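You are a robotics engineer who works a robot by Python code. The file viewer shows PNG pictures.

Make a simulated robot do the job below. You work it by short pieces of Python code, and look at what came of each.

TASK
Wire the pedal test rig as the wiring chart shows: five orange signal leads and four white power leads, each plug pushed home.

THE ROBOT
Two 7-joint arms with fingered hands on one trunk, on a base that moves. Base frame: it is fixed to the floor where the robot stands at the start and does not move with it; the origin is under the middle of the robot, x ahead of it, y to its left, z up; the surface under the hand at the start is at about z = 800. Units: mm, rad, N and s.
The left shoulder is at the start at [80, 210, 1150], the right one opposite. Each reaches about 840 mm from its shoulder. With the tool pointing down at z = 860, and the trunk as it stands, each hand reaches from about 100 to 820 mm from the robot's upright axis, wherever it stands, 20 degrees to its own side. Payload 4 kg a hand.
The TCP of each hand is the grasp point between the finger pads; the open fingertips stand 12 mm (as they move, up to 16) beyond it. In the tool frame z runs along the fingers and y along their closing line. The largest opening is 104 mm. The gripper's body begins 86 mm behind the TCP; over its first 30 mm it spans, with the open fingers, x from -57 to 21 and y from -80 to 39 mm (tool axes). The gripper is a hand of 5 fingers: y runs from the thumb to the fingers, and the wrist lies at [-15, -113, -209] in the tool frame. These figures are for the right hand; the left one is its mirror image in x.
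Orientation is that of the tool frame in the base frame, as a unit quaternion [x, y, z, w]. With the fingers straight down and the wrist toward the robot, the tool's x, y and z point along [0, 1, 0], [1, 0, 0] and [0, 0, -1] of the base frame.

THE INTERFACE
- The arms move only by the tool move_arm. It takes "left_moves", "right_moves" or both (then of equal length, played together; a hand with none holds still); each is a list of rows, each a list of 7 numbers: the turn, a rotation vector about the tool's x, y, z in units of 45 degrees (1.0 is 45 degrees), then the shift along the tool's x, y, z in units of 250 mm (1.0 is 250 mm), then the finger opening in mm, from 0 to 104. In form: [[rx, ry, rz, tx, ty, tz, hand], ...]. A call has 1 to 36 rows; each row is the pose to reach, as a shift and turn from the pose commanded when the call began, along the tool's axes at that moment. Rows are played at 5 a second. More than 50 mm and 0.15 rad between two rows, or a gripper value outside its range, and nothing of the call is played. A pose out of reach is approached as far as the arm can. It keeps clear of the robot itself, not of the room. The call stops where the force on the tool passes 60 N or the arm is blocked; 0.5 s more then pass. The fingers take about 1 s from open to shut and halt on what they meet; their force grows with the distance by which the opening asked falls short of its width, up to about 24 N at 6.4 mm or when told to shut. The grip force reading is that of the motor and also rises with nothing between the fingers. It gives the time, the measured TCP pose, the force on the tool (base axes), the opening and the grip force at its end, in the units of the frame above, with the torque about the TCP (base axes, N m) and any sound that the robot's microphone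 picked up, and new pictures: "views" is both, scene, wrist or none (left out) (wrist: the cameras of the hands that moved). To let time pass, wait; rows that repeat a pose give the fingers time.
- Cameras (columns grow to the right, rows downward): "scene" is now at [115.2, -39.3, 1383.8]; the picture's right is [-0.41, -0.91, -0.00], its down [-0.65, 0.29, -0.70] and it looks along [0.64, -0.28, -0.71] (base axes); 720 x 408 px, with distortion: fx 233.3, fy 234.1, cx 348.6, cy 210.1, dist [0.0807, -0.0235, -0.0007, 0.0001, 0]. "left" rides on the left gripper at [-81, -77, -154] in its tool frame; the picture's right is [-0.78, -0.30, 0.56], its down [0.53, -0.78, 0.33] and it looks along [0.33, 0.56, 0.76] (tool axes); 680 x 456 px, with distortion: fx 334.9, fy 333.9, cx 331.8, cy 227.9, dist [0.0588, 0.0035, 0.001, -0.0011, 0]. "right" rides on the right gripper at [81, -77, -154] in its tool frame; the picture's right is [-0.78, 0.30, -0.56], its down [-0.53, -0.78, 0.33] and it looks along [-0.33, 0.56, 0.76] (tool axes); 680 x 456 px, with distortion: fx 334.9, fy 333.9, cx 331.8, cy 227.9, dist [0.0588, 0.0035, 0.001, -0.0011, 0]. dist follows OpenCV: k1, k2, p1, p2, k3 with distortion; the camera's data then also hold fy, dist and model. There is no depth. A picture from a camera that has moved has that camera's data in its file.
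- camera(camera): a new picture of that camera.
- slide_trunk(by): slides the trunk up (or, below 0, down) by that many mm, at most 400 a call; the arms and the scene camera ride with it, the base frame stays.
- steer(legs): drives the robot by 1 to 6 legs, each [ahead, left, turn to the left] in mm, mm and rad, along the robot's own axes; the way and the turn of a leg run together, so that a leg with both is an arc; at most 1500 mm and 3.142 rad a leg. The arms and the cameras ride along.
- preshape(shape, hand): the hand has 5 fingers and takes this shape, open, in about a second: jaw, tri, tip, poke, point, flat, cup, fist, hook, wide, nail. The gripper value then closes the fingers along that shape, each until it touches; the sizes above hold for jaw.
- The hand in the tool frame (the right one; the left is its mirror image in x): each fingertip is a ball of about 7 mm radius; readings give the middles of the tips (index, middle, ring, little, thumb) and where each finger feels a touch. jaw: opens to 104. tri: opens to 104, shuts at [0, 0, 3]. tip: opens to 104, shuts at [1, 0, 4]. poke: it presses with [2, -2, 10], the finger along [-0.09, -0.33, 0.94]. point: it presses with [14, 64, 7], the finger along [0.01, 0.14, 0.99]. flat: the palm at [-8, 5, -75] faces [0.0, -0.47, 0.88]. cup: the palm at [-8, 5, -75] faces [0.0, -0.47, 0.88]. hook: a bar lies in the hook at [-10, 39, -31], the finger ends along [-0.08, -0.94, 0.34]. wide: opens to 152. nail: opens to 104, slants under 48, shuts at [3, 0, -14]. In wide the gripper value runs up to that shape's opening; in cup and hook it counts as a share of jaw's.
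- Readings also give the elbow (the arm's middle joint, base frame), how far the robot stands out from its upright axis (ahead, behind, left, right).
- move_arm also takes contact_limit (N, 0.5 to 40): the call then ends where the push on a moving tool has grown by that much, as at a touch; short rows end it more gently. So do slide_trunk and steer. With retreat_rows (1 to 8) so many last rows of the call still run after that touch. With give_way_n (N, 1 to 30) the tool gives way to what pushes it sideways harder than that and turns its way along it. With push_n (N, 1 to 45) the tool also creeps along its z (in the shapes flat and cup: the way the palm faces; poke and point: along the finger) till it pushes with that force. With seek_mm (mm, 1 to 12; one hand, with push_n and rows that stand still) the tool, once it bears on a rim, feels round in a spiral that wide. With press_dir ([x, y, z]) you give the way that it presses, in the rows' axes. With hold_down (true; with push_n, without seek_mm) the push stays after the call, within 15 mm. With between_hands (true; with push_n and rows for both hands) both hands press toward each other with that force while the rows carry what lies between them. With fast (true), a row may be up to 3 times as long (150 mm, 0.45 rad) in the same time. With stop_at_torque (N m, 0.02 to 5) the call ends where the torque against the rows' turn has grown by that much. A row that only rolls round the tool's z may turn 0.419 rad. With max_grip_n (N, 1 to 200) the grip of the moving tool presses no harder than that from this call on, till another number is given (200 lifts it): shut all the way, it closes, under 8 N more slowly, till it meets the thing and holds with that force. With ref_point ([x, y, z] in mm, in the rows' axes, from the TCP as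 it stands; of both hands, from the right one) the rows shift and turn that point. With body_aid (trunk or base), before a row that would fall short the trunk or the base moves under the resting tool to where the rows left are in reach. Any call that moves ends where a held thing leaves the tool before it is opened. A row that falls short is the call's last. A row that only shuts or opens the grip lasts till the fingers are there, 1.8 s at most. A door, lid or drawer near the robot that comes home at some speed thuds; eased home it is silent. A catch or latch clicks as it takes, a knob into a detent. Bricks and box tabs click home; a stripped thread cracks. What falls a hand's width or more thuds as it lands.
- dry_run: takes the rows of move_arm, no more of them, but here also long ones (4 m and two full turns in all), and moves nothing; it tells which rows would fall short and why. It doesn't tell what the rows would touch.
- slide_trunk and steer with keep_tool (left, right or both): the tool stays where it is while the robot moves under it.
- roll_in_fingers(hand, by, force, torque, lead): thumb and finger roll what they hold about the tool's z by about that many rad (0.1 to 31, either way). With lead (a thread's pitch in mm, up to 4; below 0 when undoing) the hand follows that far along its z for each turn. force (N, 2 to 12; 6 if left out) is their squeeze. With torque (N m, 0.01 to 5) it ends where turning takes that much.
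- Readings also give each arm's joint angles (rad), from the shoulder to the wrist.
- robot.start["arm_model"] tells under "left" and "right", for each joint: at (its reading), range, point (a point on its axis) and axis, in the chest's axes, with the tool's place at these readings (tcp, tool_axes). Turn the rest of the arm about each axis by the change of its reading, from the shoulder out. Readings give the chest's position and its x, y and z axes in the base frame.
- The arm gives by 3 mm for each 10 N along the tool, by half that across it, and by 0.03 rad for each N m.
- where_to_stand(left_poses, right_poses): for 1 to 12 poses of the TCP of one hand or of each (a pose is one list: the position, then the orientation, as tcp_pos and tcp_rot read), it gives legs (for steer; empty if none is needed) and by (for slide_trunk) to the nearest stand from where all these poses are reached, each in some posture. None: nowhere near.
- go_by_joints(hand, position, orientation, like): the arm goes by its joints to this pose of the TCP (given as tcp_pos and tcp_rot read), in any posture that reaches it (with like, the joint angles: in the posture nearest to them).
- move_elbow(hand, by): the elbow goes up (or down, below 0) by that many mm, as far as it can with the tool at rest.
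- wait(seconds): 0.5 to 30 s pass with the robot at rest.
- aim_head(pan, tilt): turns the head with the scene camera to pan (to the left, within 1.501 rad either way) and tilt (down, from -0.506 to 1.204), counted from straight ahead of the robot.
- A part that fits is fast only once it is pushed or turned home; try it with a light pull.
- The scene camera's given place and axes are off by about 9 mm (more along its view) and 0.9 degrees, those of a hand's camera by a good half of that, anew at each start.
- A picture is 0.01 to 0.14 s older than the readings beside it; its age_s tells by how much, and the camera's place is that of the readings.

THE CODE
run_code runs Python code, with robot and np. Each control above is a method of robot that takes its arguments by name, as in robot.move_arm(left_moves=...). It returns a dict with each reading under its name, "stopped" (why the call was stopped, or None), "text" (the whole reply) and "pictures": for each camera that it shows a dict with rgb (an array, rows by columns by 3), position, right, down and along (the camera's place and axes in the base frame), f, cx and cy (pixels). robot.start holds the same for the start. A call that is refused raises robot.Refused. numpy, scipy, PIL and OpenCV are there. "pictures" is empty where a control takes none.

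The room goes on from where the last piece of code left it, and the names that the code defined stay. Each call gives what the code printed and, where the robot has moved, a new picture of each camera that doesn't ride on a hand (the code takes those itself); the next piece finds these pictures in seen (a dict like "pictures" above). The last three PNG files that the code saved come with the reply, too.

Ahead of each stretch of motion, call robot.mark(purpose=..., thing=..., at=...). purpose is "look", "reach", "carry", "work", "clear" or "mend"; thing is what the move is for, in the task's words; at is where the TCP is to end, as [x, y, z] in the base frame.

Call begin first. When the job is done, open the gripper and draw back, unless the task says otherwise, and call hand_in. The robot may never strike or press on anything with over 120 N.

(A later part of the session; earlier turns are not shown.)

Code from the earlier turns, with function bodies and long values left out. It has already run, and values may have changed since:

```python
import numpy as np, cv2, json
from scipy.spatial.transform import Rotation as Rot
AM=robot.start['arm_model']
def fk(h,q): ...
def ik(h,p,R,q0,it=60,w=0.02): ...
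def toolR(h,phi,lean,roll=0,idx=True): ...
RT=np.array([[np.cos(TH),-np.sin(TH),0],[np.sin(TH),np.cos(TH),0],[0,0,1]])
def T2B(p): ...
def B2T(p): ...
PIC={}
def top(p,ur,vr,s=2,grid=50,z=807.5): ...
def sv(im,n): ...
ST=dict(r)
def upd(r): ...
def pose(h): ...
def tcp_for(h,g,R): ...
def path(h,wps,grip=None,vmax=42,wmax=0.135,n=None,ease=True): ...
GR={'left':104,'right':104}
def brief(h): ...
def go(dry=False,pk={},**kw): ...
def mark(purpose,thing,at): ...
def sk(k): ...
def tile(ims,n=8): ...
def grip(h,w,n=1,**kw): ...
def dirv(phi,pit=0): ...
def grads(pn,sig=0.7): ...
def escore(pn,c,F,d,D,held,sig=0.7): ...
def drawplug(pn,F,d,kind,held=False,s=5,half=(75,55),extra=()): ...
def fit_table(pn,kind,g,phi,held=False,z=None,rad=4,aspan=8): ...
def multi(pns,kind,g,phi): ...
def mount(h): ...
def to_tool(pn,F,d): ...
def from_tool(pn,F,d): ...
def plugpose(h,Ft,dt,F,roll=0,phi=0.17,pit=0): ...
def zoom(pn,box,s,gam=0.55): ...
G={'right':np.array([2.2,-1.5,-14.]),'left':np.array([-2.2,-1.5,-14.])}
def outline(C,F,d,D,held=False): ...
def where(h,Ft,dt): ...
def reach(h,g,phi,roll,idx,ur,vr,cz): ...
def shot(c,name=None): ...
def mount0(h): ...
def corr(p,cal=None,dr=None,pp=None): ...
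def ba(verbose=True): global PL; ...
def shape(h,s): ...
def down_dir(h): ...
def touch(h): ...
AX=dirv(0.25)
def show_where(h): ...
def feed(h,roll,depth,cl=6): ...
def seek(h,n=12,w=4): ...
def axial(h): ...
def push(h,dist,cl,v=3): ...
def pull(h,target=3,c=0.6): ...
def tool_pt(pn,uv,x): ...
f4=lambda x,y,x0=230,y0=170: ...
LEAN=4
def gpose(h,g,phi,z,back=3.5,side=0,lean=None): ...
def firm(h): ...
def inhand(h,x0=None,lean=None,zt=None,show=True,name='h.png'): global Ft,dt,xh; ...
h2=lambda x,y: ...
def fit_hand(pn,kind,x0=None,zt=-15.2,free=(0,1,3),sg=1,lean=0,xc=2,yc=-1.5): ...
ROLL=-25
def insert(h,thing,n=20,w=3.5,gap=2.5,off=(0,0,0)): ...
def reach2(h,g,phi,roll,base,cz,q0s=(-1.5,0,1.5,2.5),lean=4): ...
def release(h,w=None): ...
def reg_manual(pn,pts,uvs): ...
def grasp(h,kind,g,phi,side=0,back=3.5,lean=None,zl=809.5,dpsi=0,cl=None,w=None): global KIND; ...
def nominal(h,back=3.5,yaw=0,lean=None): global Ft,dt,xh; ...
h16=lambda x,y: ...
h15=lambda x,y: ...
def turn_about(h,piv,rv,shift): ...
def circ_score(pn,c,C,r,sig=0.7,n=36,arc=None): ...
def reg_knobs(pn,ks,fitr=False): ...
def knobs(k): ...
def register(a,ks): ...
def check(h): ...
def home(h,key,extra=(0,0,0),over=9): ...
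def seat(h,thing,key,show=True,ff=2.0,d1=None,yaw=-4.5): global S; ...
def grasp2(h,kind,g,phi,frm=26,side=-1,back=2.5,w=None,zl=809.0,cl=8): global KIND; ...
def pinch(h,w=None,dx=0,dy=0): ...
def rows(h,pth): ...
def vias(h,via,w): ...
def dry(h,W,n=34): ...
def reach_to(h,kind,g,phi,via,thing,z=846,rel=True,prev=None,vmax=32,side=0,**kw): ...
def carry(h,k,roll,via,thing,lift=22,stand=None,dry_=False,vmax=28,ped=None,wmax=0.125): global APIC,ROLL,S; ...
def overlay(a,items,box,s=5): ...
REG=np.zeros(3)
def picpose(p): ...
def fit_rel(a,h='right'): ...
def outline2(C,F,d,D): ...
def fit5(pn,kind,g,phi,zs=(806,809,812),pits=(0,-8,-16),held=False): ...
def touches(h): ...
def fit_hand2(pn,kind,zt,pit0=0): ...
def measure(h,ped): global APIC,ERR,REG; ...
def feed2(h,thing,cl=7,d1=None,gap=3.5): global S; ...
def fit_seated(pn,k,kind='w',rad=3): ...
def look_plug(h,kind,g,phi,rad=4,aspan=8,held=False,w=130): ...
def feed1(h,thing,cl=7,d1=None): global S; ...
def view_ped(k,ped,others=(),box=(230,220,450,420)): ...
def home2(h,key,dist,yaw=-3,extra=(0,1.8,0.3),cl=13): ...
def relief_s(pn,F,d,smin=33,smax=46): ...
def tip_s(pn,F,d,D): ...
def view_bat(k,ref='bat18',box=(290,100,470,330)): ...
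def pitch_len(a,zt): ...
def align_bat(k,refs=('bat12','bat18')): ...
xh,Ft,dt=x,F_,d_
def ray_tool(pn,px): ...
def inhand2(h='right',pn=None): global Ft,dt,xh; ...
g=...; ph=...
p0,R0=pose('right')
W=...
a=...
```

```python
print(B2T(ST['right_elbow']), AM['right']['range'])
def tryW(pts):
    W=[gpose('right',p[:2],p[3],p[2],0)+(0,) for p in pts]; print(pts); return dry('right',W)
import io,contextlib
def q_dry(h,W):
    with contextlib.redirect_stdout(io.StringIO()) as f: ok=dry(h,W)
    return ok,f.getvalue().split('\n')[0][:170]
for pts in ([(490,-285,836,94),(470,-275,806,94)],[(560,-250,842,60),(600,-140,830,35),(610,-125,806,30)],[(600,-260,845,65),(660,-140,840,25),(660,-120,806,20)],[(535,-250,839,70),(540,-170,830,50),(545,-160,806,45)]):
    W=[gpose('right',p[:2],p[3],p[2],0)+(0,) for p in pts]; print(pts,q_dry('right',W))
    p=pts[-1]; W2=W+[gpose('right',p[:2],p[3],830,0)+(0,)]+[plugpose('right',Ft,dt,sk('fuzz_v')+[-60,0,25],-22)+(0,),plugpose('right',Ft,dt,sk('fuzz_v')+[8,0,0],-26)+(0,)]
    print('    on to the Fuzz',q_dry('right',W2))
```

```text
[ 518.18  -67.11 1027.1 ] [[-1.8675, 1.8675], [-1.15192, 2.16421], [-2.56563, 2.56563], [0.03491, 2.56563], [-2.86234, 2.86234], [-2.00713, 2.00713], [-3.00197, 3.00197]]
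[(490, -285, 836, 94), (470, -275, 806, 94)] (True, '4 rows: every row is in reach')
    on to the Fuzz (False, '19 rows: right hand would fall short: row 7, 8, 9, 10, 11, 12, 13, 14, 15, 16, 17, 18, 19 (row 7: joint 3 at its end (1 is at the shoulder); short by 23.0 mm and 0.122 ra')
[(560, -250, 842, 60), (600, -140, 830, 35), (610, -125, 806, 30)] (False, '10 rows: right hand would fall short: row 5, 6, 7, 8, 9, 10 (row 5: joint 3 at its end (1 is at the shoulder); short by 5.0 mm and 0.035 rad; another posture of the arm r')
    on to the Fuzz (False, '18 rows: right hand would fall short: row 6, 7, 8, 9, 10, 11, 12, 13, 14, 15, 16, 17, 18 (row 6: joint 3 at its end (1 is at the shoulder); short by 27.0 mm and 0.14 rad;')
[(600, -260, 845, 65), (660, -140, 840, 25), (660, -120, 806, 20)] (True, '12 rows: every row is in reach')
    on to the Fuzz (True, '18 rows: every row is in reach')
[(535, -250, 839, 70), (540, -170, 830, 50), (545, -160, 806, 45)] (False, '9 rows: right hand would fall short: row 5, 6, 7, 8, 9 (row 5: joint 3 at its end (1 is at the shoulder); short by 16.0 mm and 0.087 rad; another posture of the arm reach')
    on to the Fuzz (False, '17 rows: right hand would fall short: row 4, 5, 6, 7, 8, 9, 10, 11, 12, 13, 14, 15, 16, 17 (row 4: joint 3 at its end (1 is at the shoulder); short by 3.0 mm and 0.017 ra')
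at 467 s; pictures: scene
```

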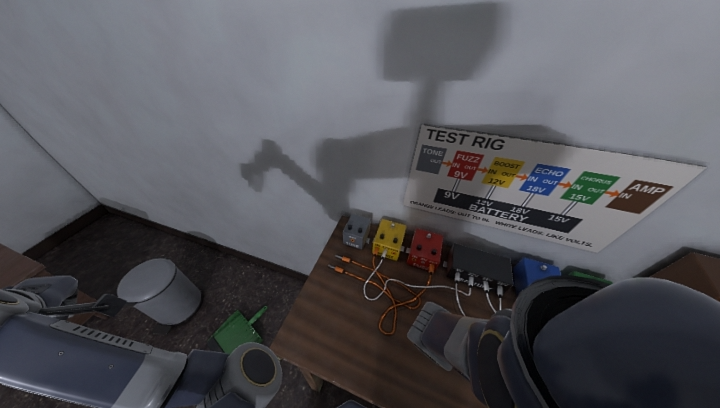

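```python
mark("carry","white power lead, plug for Fuzz 9V",gpose('right',(660,-120),20,806)[0])
W=[gpose('right',p[:2],p[3],p[2],0)+(0,) for p in [(600,-260,845,65),(655,-145,838,26),(660,-120,815,20)]]
r=go(right=W,pk=dict(vmax=22,wmax=0.11))
print(touch('right'))
a=shot('right'); sv(zoom(a,(120,120,480,420),3,0.7),'h.png')
b=shot('scene'); sv(top(PIC[b],(380,900),(-300,320),2,50,z=806),'b.png')
```

```text
right t 468.9 G [ 619.79 -231.82  842.42] F [-0.47 -0.2  -0.8 ] M [ 0.   -0.02 -0.02] w 1.7 gf 8.1 q [-0.15, 0.892, 2.562, 1.99, 0.22, -1.021, -1.3] stop None
   >> right_touch: [[1.2, 2.5, -8.5], -, -, -, [1.4, -8.5, -8.7]] | right hand out of reach, approached as far as the arm can: row 8 (row 8: joint 3 at its end (1 is at the shoulder); short by 6.0 mm and 0.035 rad) | right joints allow a turn about the tool's z of: [0.873, -4.363]
['right_touch: [[1.2, 2.5, -8.5], -, -, -, [1.4, -8.5, -8.7]]']
at 469 s; pictures: scene, h.png, b.png
```

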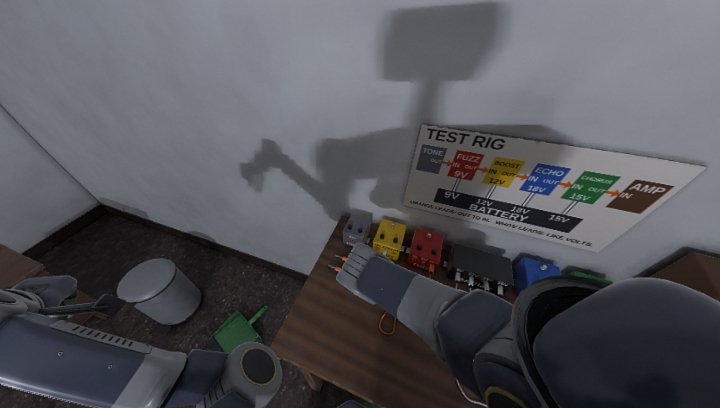

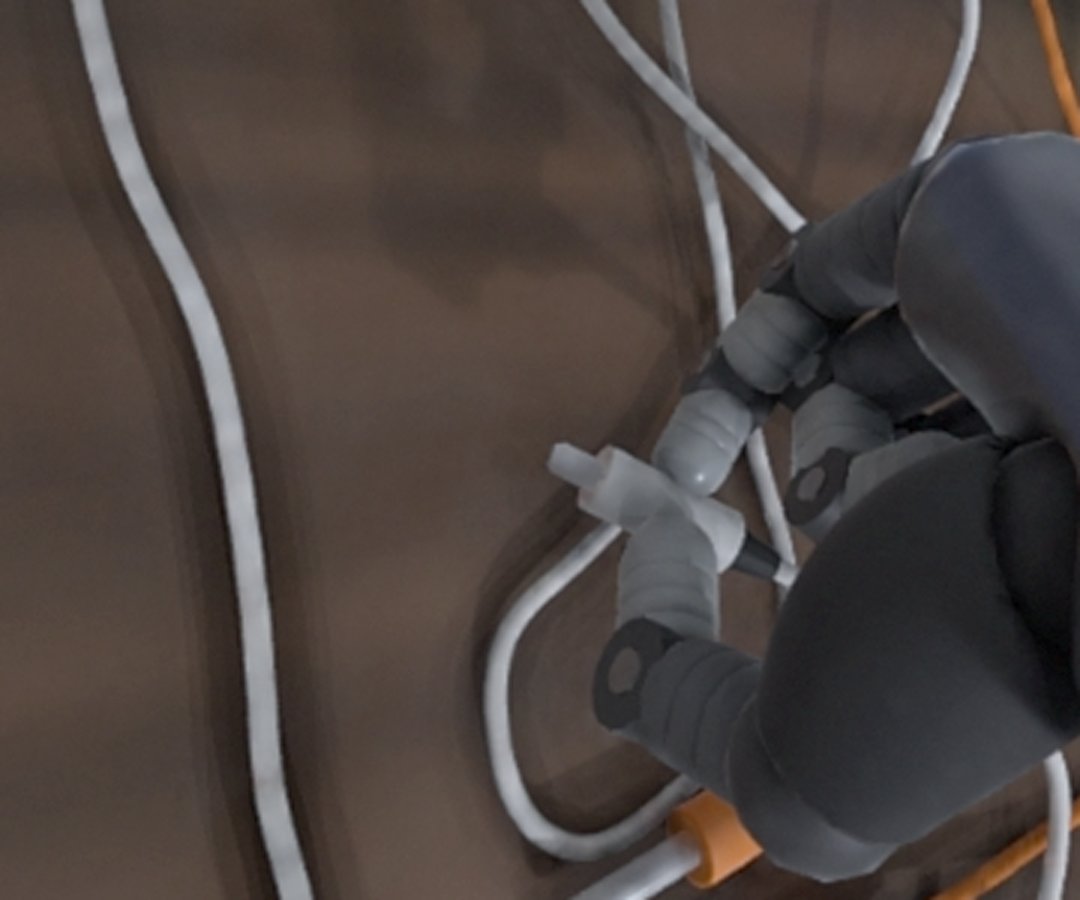

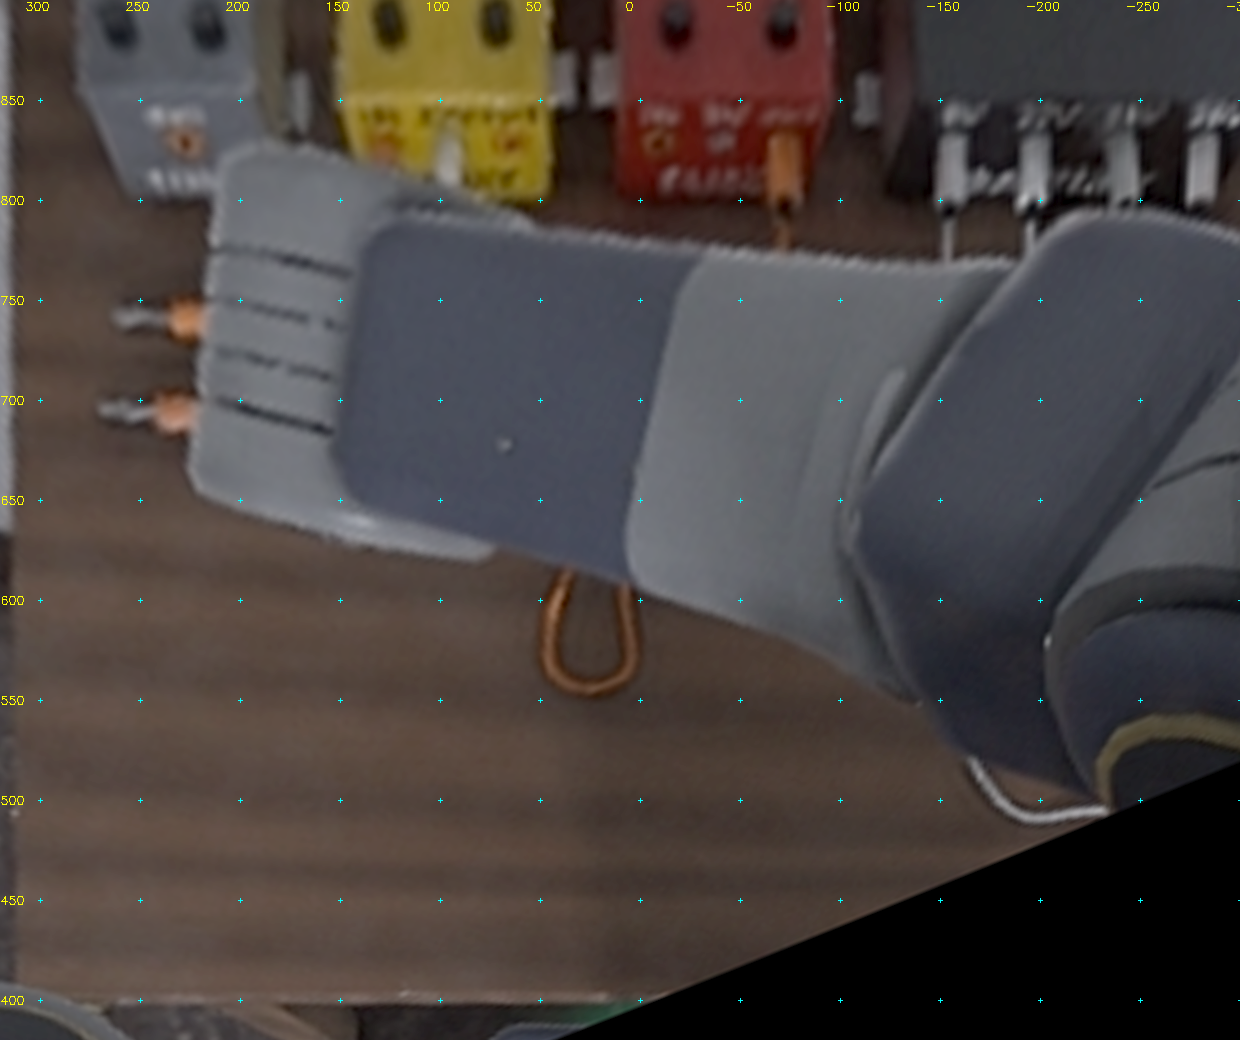

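```python
print(B2T(ST['right_elbow']),ST['chest position'],ST['robot x, y, heading'])
```

```text
[ 540.11   96.01 1122.4 ] [194.0, -58.0, 1298.9] [192.6, -58.0, 0.575]
at 469 s; pictures: none, as the robot has not moved
```

```python
def chest_T():
    c=np.array(ST['chest position']); hd=ST['robot x, y, heading'][2]; Z=Rot.from_rotvec([0,0,hd]).as_matrix(); return c,Z
def swivel(h,step,n=60):
    q=np.array(ST[h+'_joint angles'],float); p,R,_,_=fk(h,q); c,Z=chest_T(); out=[]; prev=None; rg=np.array(AM[h]['range'])
    for k in range(n):
        pp,RR,pts,axs=fk(h,q); J=np.r_[np.cross(axs,pp-pts).T/300,axs.T]; nn=np.linalg.svd(J)[2][-1]
        if prev is None: nn*=np.sign(nn[2])*np.sign(step)
        elif nn@prev<0: nn=-nn
        prev=nn; q=q+nn*abs(step)
        for _ in range(3):
            pp,RR,pts,axs=fk(h,q); J=np.r_[np.cross(axs,pp-pts).T/300,axs.T]; e=np.r_[(p-pp)/300,Rot.from_matrix(R@RR.T).as_rotvec()]; q=q+np.linalg.pinv(J)@e
        out.append((q.copy(),B2T(c+Z@pts[3]),np.minimum(q-rg[:,0],rg[:,1]-q).min()))
    return out
for q,e,m in swivel('right',-0.12,70)[::4]: print(np.round(q,2),np.round(e),'margin %.2f'%m)
```

```text
[-0.07  0.93  2.56  1.99  0.22 -1.04 -1.38] [ 559.   90. 1135.] margin 0.00
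[ 0.22  1.09  2.6   1.99  0.18 -1.1  -1.71] [ 630.   48. 1177.] margin -0.03
[ 0.51  1.24  2.68  1.99  0.13 -1.14 -2.05] [ 680.  -20. 1219.] margin -0.12
[ 0.81  1.36  2.8   1.99  0.06 -1.17 -2.38] [ 701. -106. 1256.] margin -0.24
[ 1.1   1.44  2.95  1.99 -0.01 -1.18 -2.71] [ 690. -197. 1280.] margin -0.38
[ 1.4   1.47  3.11  1.99 -0.08 -1.17 -3.04] [ 649. -281. 1290.] margin -0.55
[ 1.71  1.46  3.28  1.99 -0.14 -1.14 -3.36] [ 584. -348. 1285.] margin -0.71
[ 2.    1.39  3.43  1.99 -0.19 -1.09 -3.69] [ 503. -389. 1265.] margin -0.86
[ 2.29  1.29  3.56  1.99 -0.22 -1.02 -4.03] [ 416. -400. 1233.] margin -1.03
[ 2.57  1.15  3.66  1.99 -0.22 -0.96 -4.38] [ 335. -380. 1194.] margin -1.38
[ 2.85  1.    3.71  1.99 -0.2  -0.9  -4.73] [ 271. -333. 1152.] margin -1.73
[ 3.14  0.86  3.72  1.99 -0.15 -0.85 -5.08] [ 230. -269. 1115.] margin -2.08
[ 3.44  0.72  3.67  1.99 -0.09 -0.82 -5.42] [ 213. -198. 1086.] margin -2.41
[ 3.76  0.62  3.56  1.99 -0.02 -0.81 -5.73] [ 217. -131. 1065.] margin -2.72
[ 4.11  0.55  3.4   1.99  0.04 -0.81 -6.01] [ 235.  -71. 1054.] margin -3.00
[ 4.46  0.52  3.21  1.99  0.1  -0.82 -6.26] [ 262.  -21. 1049.] margin -3.26
[ 4.83  0.52  3.02  1.99  0.14 -0.84 -6.5 ] [ 298.   22. 1050.] margin -3.50
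[ 5.19  0.57  2.83  1.99  0.18 -0.87 -6.75] [ 344.   59. 1056.] margin -3.75
at 469 s; pictures: none, as the robot has not moved
```

```python
for q,e,m in swivel('right',0.12,90)[::4]: print(np.round(q,2),np.round(e),'margin %.2f'%m)
```

```text
[-0.23  0.85  2.57  1.99  0.22 -1.01 -1.22] [ 520.  100. 1115.] margin -0.00
[-0.55  0.71  2.62  1.99  0.22 -0.95 -0.9 ] [ 443.   99. 1084.] margin -0.06
[-0.89  0.61  2.74  1.99  0.2  -0.9  -0.62] [ 376.   77. 1064.] margin -0.18
[-1.25  0.54  2.91  1.99  0.16 -0.86 -0.36] [ 323.   44. 1053.] margin -0.34
[-1.61  0.52  3.1   1.99  0.12 -0.83 -0.11] [ 282.    4. 1049.] margin -0.54
[-1.97  0.53  3.3   1.99  0.07 -0.82  0.13] [ 249.  -42. 1050.] margin -0.73
[-2.33  0.58  3.48  1.99  0.02 -0.81  0.39] [ 226.  -96. 1058.] margin -0.91
[-2.66  0.66  3.61  1.99 -0.05 -0.81  0.69] [ 213. -159. 1073.] margin -1.05
[-2.98  0.78  3.7   1.99 -0.11 -0.83  1.01] [ 218. -229. 1097.] margin -1.13
[-3.27  0.92  3.72  1.99 -0.17 -0.87  1.35] [ 244. -298. 1130.] margin -1.40
[-3.55  1.07  3.69  1.99 -0.21 -0.92  1.71] [ 295. -356. 1170.] margin -1.68
[-3.83  1.21  3.62  1.99 -0.22 -0.99  2.05] [ 368. -393. 1211.] margin -1.96
[-4.11  1.34  3.51  1.99 -0.21 -1.05  2.4 ] [ 453. -400. 1248.] margin -2.25
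[-4.41  1.42  3.37  1.99 -0.17 -1.11  2.73] [ 539. -375. 1276.] margin -2.54
[-4.71  1.47  3.21  1.99 -0.12 -1.15  3.06] [ 615. -322. 1289.] margin -2.84
[-5.01  1.46  3.04  1.99 -0.05 -1.18  3.39] [ 670. -246. 1288.] margin -3.14
[-5.31  1.41  2.88  1.99  0.02 -1.18  3.71] [ 699. -158. 1271.] margin -3.44
[-5.6   1.31  2.75  1.99  0.09 -1.16  4.04] [ 696.  -68. 1241.] margin -3.74
[-5.89  1.18  2.64  1.99  0.16 -1.13  4.38] [ 662.   12. 1202.] margin -4.03
[-6.19  1.02  2.58  1.99  0.2  -1.07  4.71] [ 602.   70. 1158.] margin -4.32
[-6.49  0.86  2.56  1.99  0.22 -1.01  5.04] [ 526.   99. 1118.] margin -4.62
[-6.81  0.72  2.62  1.99  0.22 -0.95  5.36] [ 448.  100. 1086.] margin -4.94
[-7.15  0.61  2.73  1.99  0.2  -0.9   5.65] [ 380.   79. 1065.] margin -5.28
at 469 s; pictures: none, as the robot has not moved
```

```python
def G_(p,roll=0): 
    R=toolR('right',p[3],LEAN,p[4] if len(p)>4 else 0); return (tcp_for('right',p[:3],R),R,0)
fz=[(745,-60,868,0,-22),(790,-37,843,-4,-26)]
for pts in ([(655,-222,835,56),(657,-222,806,56)],[(690,-200,845,45),(680,-130,835,25),(670,-120,806,20)],[(690,-200,850,45),(720,-120,870,20,-10)]+fz,
            [(620,-300,850,60),(620,-340,860,50),(700,-220,880,25,-4)]+fz,[(560,-300,850,75),(500,-330,860,85),(630,-200,885,32,-4)]+fz,
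            [(560,-300,850,75),(470,-330,850,90),(500,-285,878,72),(630,-200,892,32,-4)]+fz,[(720,-210,885,35),(815,-190,900,10),(830,-180,877,0)]):
    print(pts,q_dry('right',[G_(p) for p in pts]))
```

```text
[(655, -222, 835, 56), (657, -222, 806, 56)] (True, '4 rows: every row is in reach')
[(690, -200, 845, 45), (680, -130, 835, 25), (670, -120, 806, 20)] (False, '7 rows: right hand would fall short: row 6 (row 6: joint 3 at its end (1 is at the shoulder); short by 6.0 mm and 0.017 rad; another posture of the arm reaches the last p')
[(690, -200, 850, 45), (720, -120, 870, 20, -10), (745, -60, 868, 0, -22), (790, -37, 843, -4, -26)] (True, '12 rows: every row is in reach')
[(620, -300, 850, 60), (620, -340, 860, 50), (700, -220, 880, 25, -4), (745, -60, 868, 0, -22), (790, -37, 843, -4, -26)] (True, '16 rows: every row is in reach')
[(560, -300, 850, 75), (500, -330, 860, 85), (630, -200, 885, 32, -4), (745, -60, 868, 0, -22), (790, -37, 843, -4, -26)] (False, '21 rows: right hand would fall short: row 11, 12, 13, 14, 15, 16, 17, 18, 19, 20, 21 (row 11: joint 3 at its end (1 is at the shoulder); short by 24.0 mm and 0.087 rad; a')
[(560, -300, 850, 75), (470, -330, 850, 90), (500, -285, 878, 72), (630, -200, 892, 32, -4), (745, -60, 868, 0, -22), (790, -37, 843, -4, -26)] (False, '23 rows: right hand would fall short: row 12, 13, 14, 15, 16, 17, 18, 19, 20, 21, 22, 23 (row 12: joint 3 at its end (1 is at the shoulder); short by 25.0 mm and 0.105 ra')
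[(720, -210, 885, 35), (815, -190, 900, 10), (830, -180, 877, 0)] (True, '9 rows: every row is in reach')
at 469 s; pictures: scene
```

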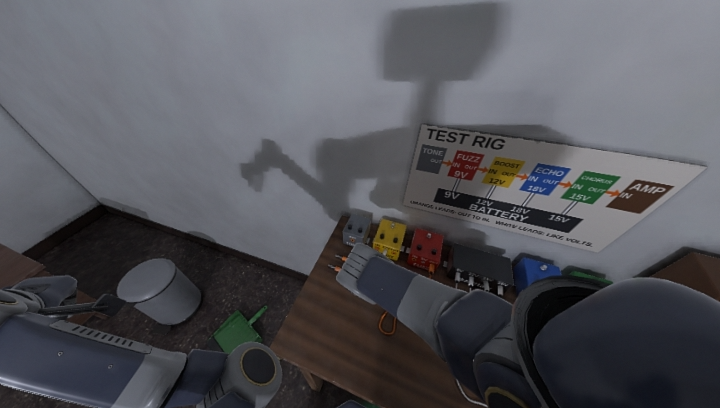

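```python
def follow(h,W,q=None,every=1,vmax=30):
    q=np.array(ST[h+'_joint angles'],float) if q is None else q; c,Z=chest_T(); rg=np.array(AM[h]['range']); out=[]
    pt=path(h,W,vmax=vmax)
    for i,(p,R,_) in enumerate(pt):
        q,e,er,pts=ik(h,Z.T@(T2B(p)-c),Z.T@RT@R,q,8)
        out.append((p+R@G[h],q.copy(),e,np.minimum(q-rg[:,0],rg[:,1]-q).min(),B2T(c+Z@pts[3])))
    for o in out[::every]+[out[-1]]: print(np.round(o[0]),np.round(o[1],2),'err %.1f margin %.2f'%(o[2],o[3]),'elbow',np.round(o[4]))
    return q
pts=[(720,-210,885,35),(815,-190,900,10),(830,-180,877,0),(825,-170,892,0),(750,-80,885,0,-15)]+fz
q=follow('right',[G_(p) for p in pts],every=2)
print(q_dry('right',[G_(p) for p in pts]))
```

```text
[ 627. -230.  846.] [-0.18  0.9   2.54  1.98  0.19 -0.97 -1.24] err 0.1 margin 0.02 elbow [ 534.  101. 1126.]
[ 673. -220.  870.] [-0.2   1.04  2.38  1.98 -0.1  -0.75 -0.92] err 0.0 margin 0.18 elbow [ 540.  122. 1161.]
[ 726. -209.  886.] [-0.13  1.22  2.25  1.87 -0.54 -0.51 -0.53] err 0.0 margin 0.31 elbow [ 565.  130. 1208.]
[ 788. -197.  898.] [ 0.3   1.68  2.57  1.64 -1.06  0.13 -0.4 ] err 19.2 margin 0.00 elbow [ 661.   40. 1349.]
[ 827. -185.  885.] [ 0.3   1.6   2.56  1.34 -0.1   0.45 -1.11] err 0.0 margin 0.01 elbow [ 663.   43. 1325.]
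[ 813. -154.  892.] [ 0.05  1.48  2.33  1.34  0.4   0.61 -1.3 ] err 0.1 margin 0.23 elbow [ 615.  106. 1287.]
[ 768. -107.  889.] [-0.33  1.27  2.14  1.38  0.74  0.83 -1.28] err 0.0 margin 0.43 elbow [ 517.  160. 1222.]
[745. -63. 871.] [-0.53  1.03  1.96  1.18  0.86  1.19 -1.11] err 0.0 margin 0.61 elbow [ 452.  151. 1153.]
[779. -39. 846.] [-0.29  0.93  1.72  0.73  0.88  1.47 -0.93] err 0.0 margin 0.54 elbow [ 501.  116. 1123.]
[790. -37. 843.] [-0.21  0.92  1.64  0.62  0.9   1.52 -0.9 ] err 0.0 margin 0.48 elbow [ 516.  105. 1119.]
(True, '15 rows: every row is in reach')
at 469 s; pictures: scene
```

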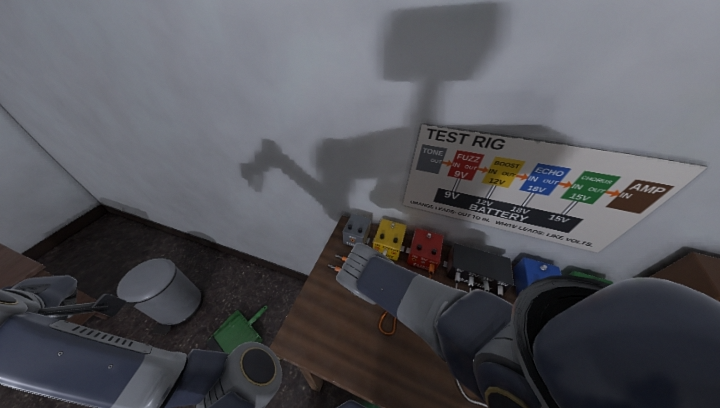

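```python
a=shot('right'); sv(top(PIC[a],(500,800),(-330,-60),3,50,z=803),'a.png')
pts=[(650,-222,835,54),(660,-220,806,52),(665,-215,835,50),(700,-180,862,38,-3),(725,-110,872,16,-14)]+fz
q=follow('right',[G_(p) for p in pts],every=2)
print(q_dry('right',[G_(p) for p in pts]))
```

```text
[ 629. -229.  842.] [-0.19  0.89  2.54  1.96  0.2  -0.97 -1.25] err 0.1 margin 0.02 elbow [ 531.  100. 1123.]
[ 659. -220.  808.] [-0.25  0.84  2.49  1.81  0.16 -0.79 -1.12] err 0.0 margin 0.07 elbow [ 512.  101. 1111.]
[ 677. -205.  848.] [-0.31  0.98  2.43  1.92 -0.03 -0.67 -0.89] err 0.0 margin 0.14 elbow [ 509.  129. 1146.]
[ 707. -165.  866.] [-0.34  1.23  2.43  1.85 -0.3  -0.24 -0.62] err 0.0 margin 0.14 elbow [ 515.  159. 1215.]
[ 721. -123.  872.] [-0.31  1.41  2.53  1.68 -0.22  0.27 -0.65] err 0.0 margin 0.04 elbow [ 528.  165. 1268.]
[735. -81. 871.] [-0.4   1.32  2.39  1.37  0.24  0.78 -0.87] err 0.1 margin 0.18 elbow [ 500.  171. 1239.]
[761. -48. 861.] [-0.39  1.09  2.05  0.97  0.6   1.27 -0.93] err 0.0 margin 0.52 elbow [ 492.  149. 1169.]
[790. -37. 843.] [-0.21  0.96  1.76  0.63  0.77  1.49 -0.87] err 0.0 margin 0.51 elbow [ 522.  111. 1131.]
[790. -37. 843.] [-0.21  0.96  1.76  0.63  0.77  1.49 -0.87] err 0.0 margin 0.51 elbow [ 522.  111. 1131.]
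(True, '13 rows: every row is in reach')
at 469 s; pictures: scene, a.png
```

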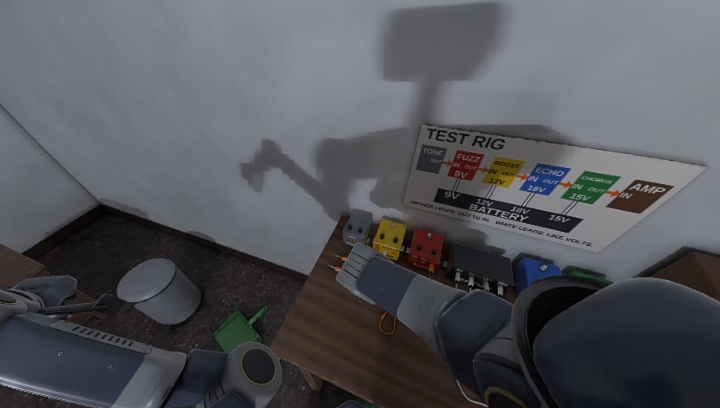

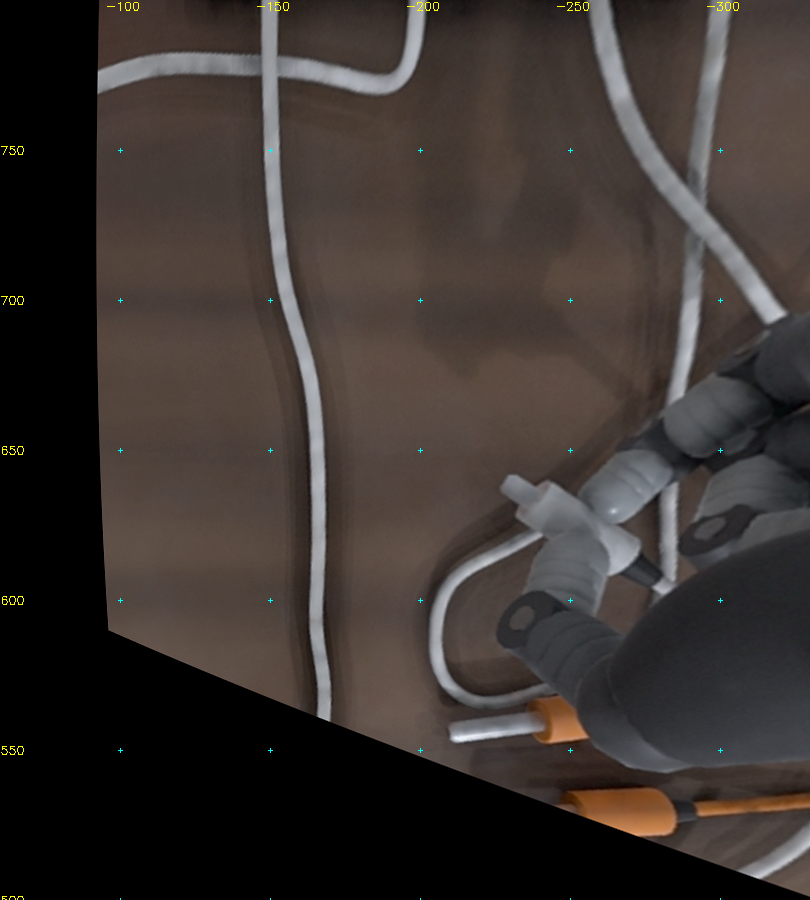

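```python
mark("carry","white power lead, plug for Fuzz 9V",G_((672,-218,806,50))[0])
W=[G_((660,-221,832,52)),G_((672,-218,814.5,50))]
if dry('right',W+[G_((672,-218,804,50))]):
    r=go(right=W,pk=dict(vmax=14))
    r=upd(robot.move_arm(right_moves=[[0,0,0,0,0,0,0]]*4,push_n=3,press_dir=down_dir('right'))); brief('right'); print(touch('right'))
    r=upd(robot.move_arm(right_moves=[[0,0,0,0,0,0,0]]*7,push_n=8,press_dir=down_dir('right'),max_grip_n=2)); brief('right'); print(touch('right'),np.array(ST['right_fingertips'])[[0,4]].tolist())
    a,im=inhand2(); sv(zoom(a,(220,170,460,370),4,0.7),'h.png')
```

```text
4 rows: every row is in reach
right fingertips at the last pose, as now bent (base frame): [[618.0, -360.0, 805.0], [600.0, -363.0, 851.0], [585.0, -371.0, 856.0], [575.0, -378.0, 861.0], [604.0, -344.0, 807.0]]
right t 470.7 G [ 671.39 -217.42  819.14] F [0.01 0.41 0.7 ] M [-0.01  0.01  0.  ] w 1.7 gf 8.1 q [-0.098, 0.976, 2.466, 1.831, 0.099, -0.778, -1.234] stop None
   >> right_touch: [[0.9, 2.8, -8.1], -, -, -, [2.7, -9.2, -8.8]] | right joints allow a turn about the tool's z of: [0.698, -4.189]
right t 471.9 G [ 671.2  -217.91  813.03] F [-0.47 -0.2  -0.3 ] M [-0.01 -0.01 -0.01] w 1.7 gf 8.1 q [-0.101, 0.963, 2.471, 1.815, 0.11, -0.77, -1.237] stop None
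['right_touch: [[0.7, 2.4, -8.1], -, -, -, [2.2, -8.6, -8.9]]']
right t 473.6 G [ 672.68 -217.69  807.93] F [ 0.4  -0.43  7.6 ] M [-0.01 -0.02 -0.02] w 3.4 gf 2.0 q [-0.105, 0.955, 2.471, 1.798, 0.119, -0.761, -1.237] stop None
['right_touch: [[2.9, 2.8, -11.2], -, -, -, [3.5, -9.0, -11.7]]'] [[3.7, 7.6, -12.3], [2.6, -15.1, -15.5]]
right161 in hand [17.59 -3.04  0.   -3.27  0.  ] L 38.3+8.7 pl -1.0 zt -12.8 score 0.54 tip yaw -2.8 y at pinch -3.5, touch -3.1
at 474 s; pictures: scene, h.png
```

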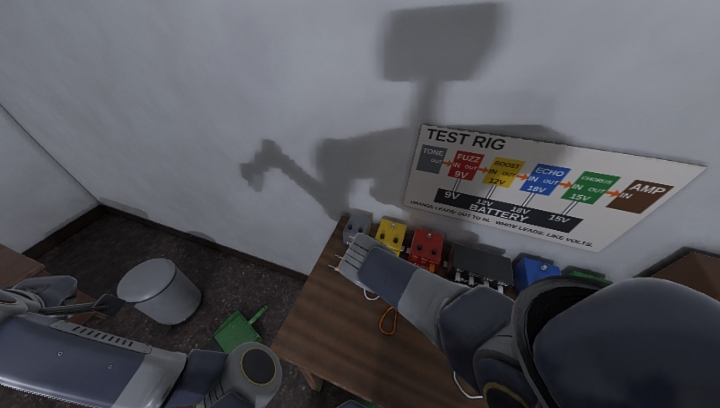

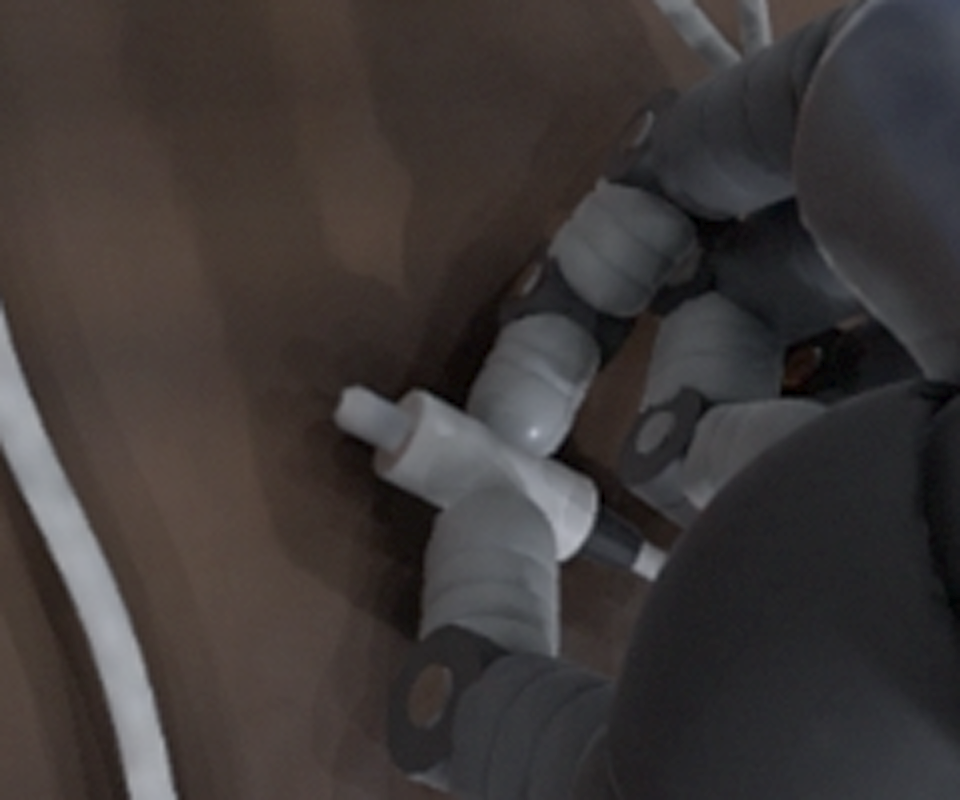

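```python
r=upd(robot.move_arm(right_moves=[[0,0,0,0,dy/250,0,x] for dy,x in ((0,19),(-1,19),(-1.5,19),(-1.5,19),(-1.5,0),(-1.5,0),(-1.5,0))],push_n=3,press_dir=down_dir('right'),max_grip_n=8)); GR['right']=0; brief('right'); print(touch('right'),np.array(ST['right_fingertips'])[[0,4]].tolist())
firm('right')
a,im=inhand2(); sv(im,'h.png')
via=[(705,-180,860,38,-3),(735,-110,874,16,-14),(765,-50,866,3,-24)]
W=[(pose('right')[0]+[0,0,22],pose('right')[1],0)]+[plugpose('right',Ft,dt,v[:3],v[4],v[3])+(0,) for v in via]+[plugpose('right',Ft,dt,sk('fuzz_v')-AX*20,-26)+(0,)]
go(right=W,pk=dict(vmax=24,wmax=0.11),dry=True)
q=follow('right',W,every=2)
```

```text
right t 476.4 G [ 671.33 -216.58  806.33] F [0.59 0.13 1.8 ] M [-0.02 -0.04 -0.03] w 9.4 gf 7.9 q [-0.112, 0.948, 2.48, 1.792, 0.131, -0.756, -1.239] stop None
['right_touch: [[3.5, 7.3, -13.1], -, -, -, [3.0, -7.2, -15.3]]'] [[3.8, 10.2, -15.8], [2.1, -12.6, -16.1]]
right t 477.2 G [ 671.2  -215.56  806.23] F [0.37 0.18 4.1 ] M [-0.02 -0.04  0.04] w 6.4 gf 24.5 q [-0.115, 0.946, 2.482, 1.791, 0.134, -0.754, -1.239] stop None
    ['right_touch: [[4.0, 5.0, -14.2], -, -, -, [2.8, -7.1, -15.3]]'] [[4.3, 8.0, -15.0], [2.4, -12.2, -16.7]]
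right162 in hand [16.99 -0.84  0.91 -5.55  3.04] L 39.3+9.4 pl 3.8 zt -14.8 score 0.53 tip yaw -5.4 y at pinch -0.7, touch -1.0
14 rows; every row is in reach
right fingertips at the last pose, as now bent (base frame): [[740.0, -208.0, 847.0], [730.0, -176.0, 878.0], [714.0, -167.0, 879.0], [704.0, -161.0, 882.0], [743.0, -190.0, 838.0]]
[ 671. -216.  815.] [-0.18  0.92  2.45  1.81  0.08 -0.75 -1.12] err 0.0 margin 0.11 elbow [ 534.  106. 1129.]
[ 679. -206.  848.] [-0.28  1.01  2.43  1.91 -0.03 -0.63 -0.86] err 0.0 margin 0.13 elbow [ 519.  130. 1154.]
[ 698. -176.  864.] [-0.33  1.21  2.45  1.87 -0.19 -0.25 -0.6 ] err 0.0 margin 0.11 elbow [ 516.  158. 1209.]
[ 713. -128.  873.] [-0.34  1.39  2.52  1.69 -0.1   0.28 -0.62] err 0.0 margin 0.05 elbow [ 519.  169. 1261.]
[735. -73. 870.] [-0.46  1.27  2.34  1.33  0.33  0.86 -0.8 ] err 0.1 margin 0.23 elbow [ 482.  174. 1222.]
[761. -40. 849.] [-0.4   1.02  1.99  0.88  0.64  1.33 -0.8 ] err 0.0 margin 0.57 elbow [ 485.  142. 1149.]
[766. -37. 842.] [-0.37  0.96  1.88  0.8   0.74  1.4  -0.8 ] err 0.0 margin 0.61 elbow [ 487.  129. 1131.]
at 477 s; pictures: scene, h.png
```

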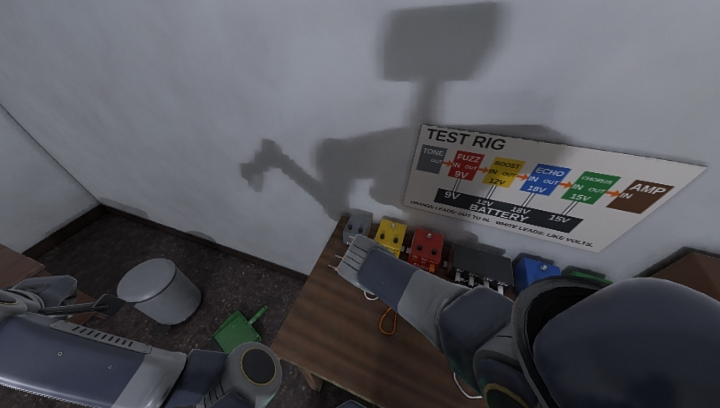

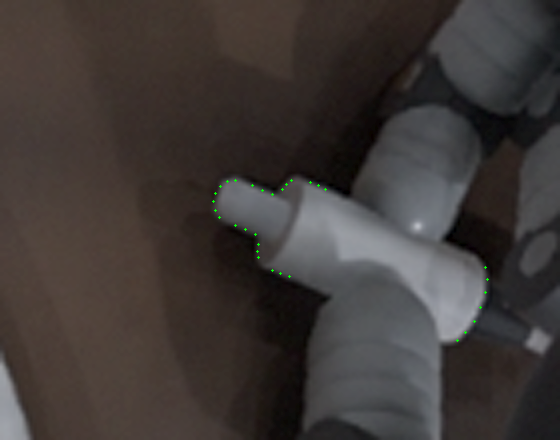

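```python
ok=carry('right','fuzz_v',-26,via,"white power lead, plug for Fuzz 9V",ped=['fuzz_v'],stand=20,vmax=24,wmax=0.11)
if ok:
    a=APIC; F,dd=from_tool(a,Ft,dt)
    for k,kk in (('fuzz_out','o'),('bat9','w'),('bat12','w')):
        x,s,e2,los=fit_seated(a,k,kk); print(k,x,s,e2,'REG on e2 %.2f'%(REG@e2))
    sv(overlay(a,[(sk('fuzz_out')+REG,AX,'o',(0,255,0)),(sk('bat9')+REG,AX,'w',(0,255,0)),(sk('fuzz_v')+REG-AX*20,AX,'w',(0,255,255))],(220,110,440,330),5),'a.png')
```

```text
14 rows to play
12 rows: every row is in reach
right fingertips at the last pose, as now bent (base frame): [[767.0, -214.0, 847.0], [757.0, -182.0, 878.0], [742.0, -172.0, 879.0], [731.0, -167.0, 882.0], [771.0, -196.0, 838.0]]
right t 481.2 G [766.53 -39.22 842.24] F [ 0.08  0.12 -0.4 ] M [-0.01  0.04  0.  ] w 6.0 gf 23.9 q [-0.297, 1.107, 2.217, 0.827, 0.337, 1.295, -0.653] stop None
   >> right_touch: [[2.6, 5.7, -13.3], -, -, -, [3.0, -7.3, -14.8]] | right joints allow a turn about the tool's z of: [3.84, -4.887]
right163 in hand [17.58 -0.58  1.35 -3.9   4.39] L 39.3+10.0 pl 5.5 zt -14.4 score 0.40 tip yaw -3.4 y at pinch -0.9, touch -0.8
   F-S [-18.72  -2.53  -0.  ] yaw -1.8 pitch -0.0
   reg [0.89 1.36 0.09] score 0.32 2 knobs
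   camera-reading [-0.07 -0.3  -2.23] ERR [0.96 1.66 2.32]
fuzz_out [1.74 0.37] 0.3189171906980597 [-0.    0.55 -0.83] REG on e2 0.67
bat9 [0.68 0.88] 0.4979344514742482 [-0.    0.4  -0.92] REG on e2 0.46
bat12 [0.73 0.76] 0.49405566578398696 [-0.    0.35 -0.94] REG on e2 0.39
at 481 s; pictures: scene, r.png, a.png
```

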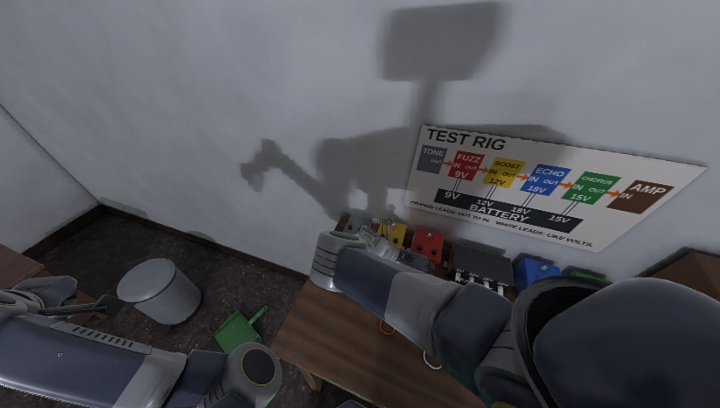

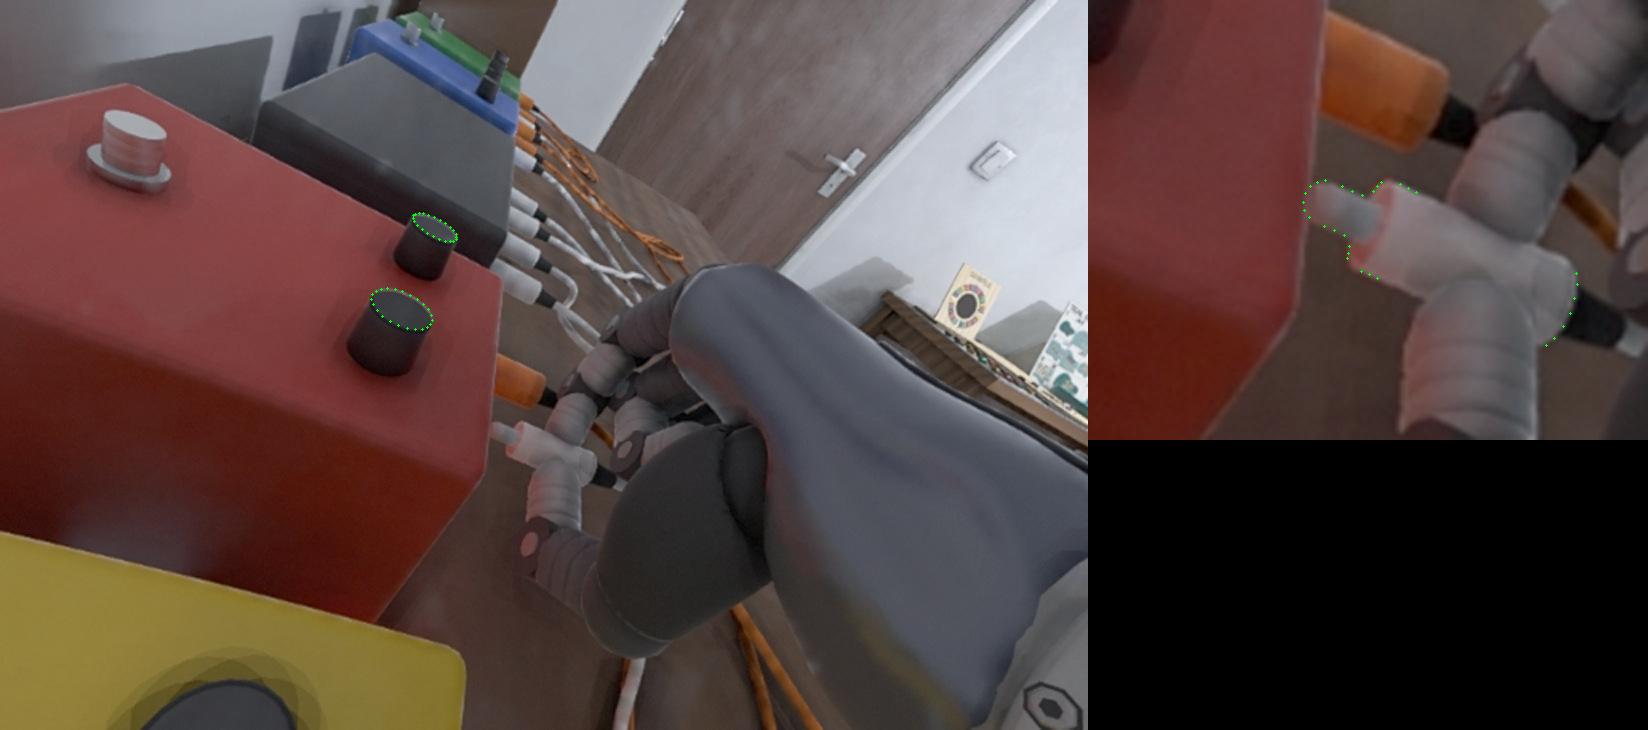

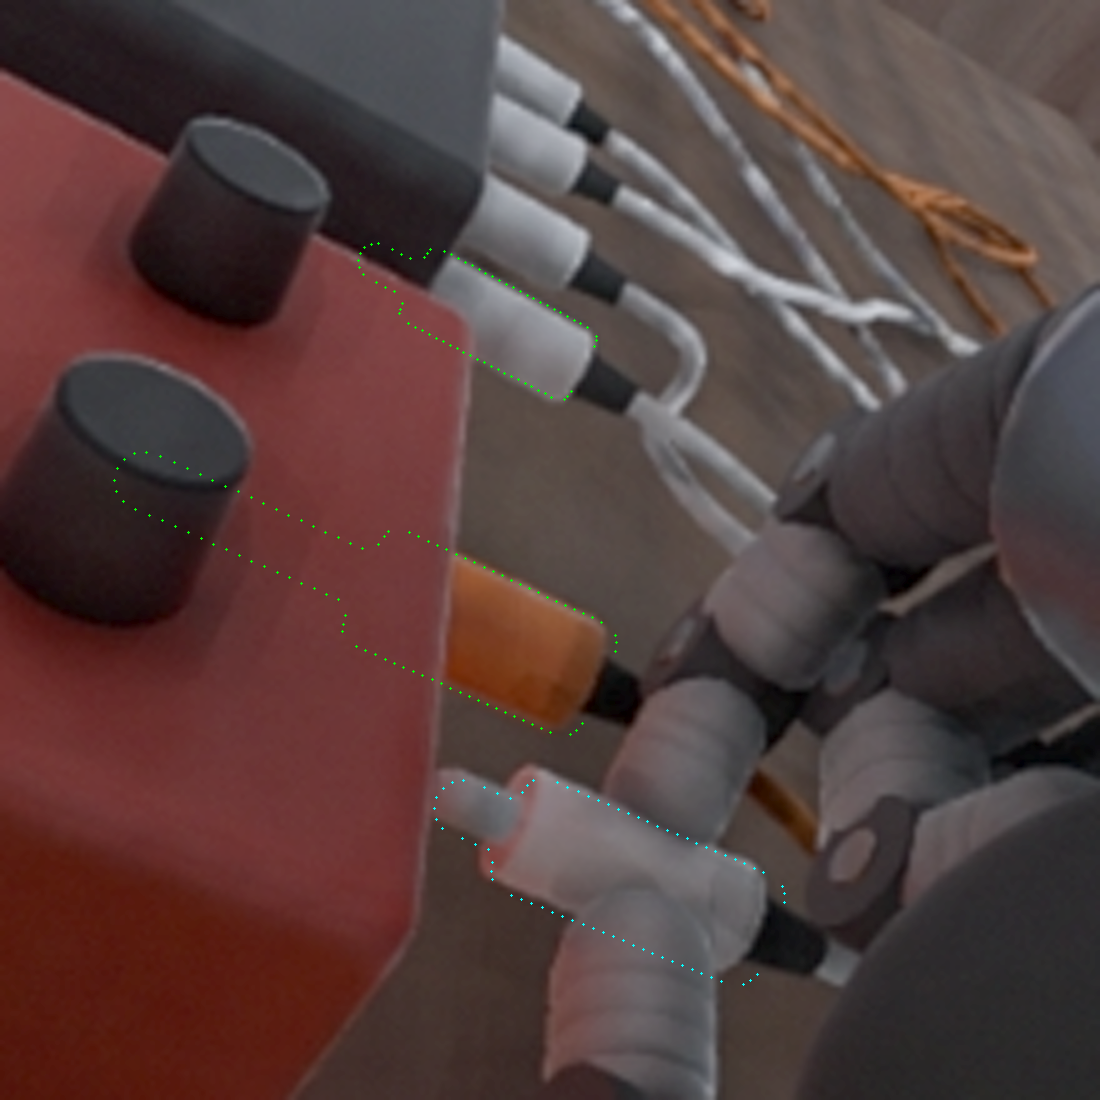

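```python
xh,Ft,dt,s,im=fit_hand(APIC,'w',[17.6,-0.6,17.6*np.sin(np.radians(3.5)),-4.3,3.5],zt=-14.4,lean=LEAN,xc=2,yc=-1.5); print(xh,s)
ERR=np.array([0.8,1.25,2.05])
T=sk('fuzz_v')+ERR; mark("work","white power lead, plug into Fuzz 9V",plugpose('right',Ft,dt,sk('fuzz_v'),ROLL)[0]); S=T
r=go(right=[plugpose('right',Ft,dt,T-AX*14,ROLL)+(0,),plugpose('right',Ft,dt,T-AX*3.5,ROLL)+(0,)],pk=dict(vmax=2.5),contact_limit=7)
e=show_where('right'); print('depth',9.5+e[0]+0.15*axial('right'))
view_ped('fuzz_v',['fuzz_v'],['fuzz_out','bat9'],box=(240,130,460,350))
```

```text
[17.6  -0.82  1.07 -4.37  3.5 ] 0.3991830030707936
right t 483.1 G [778.87 -36.79 843.79] F [-5.26  0.19  0.1 ] M [-0.02 -0.06  0.05] w 5.5 gf 24.2 q [-0.253, 1.101, 2.192, 0.764, 0.321, 1.325, -0.675] stop None
   >> right_touch: [[3.5, 5.4, -14.0], -, -, -, [2.9, -7.1, -15.1]] | right joints allow a turn about the tool's z of: [3.84, -5.061]
   F-S [-7.14 -0.78 -0.57] yaw -0.2 pitch -0.2
depth 1.5700235338329755
   reg [1.35 2.66 0.37] score 0.30 2 knobs
   F-S by picture [-6.38 -0.88 -0.11]
at 483 s; pictures: scene, a.png
```

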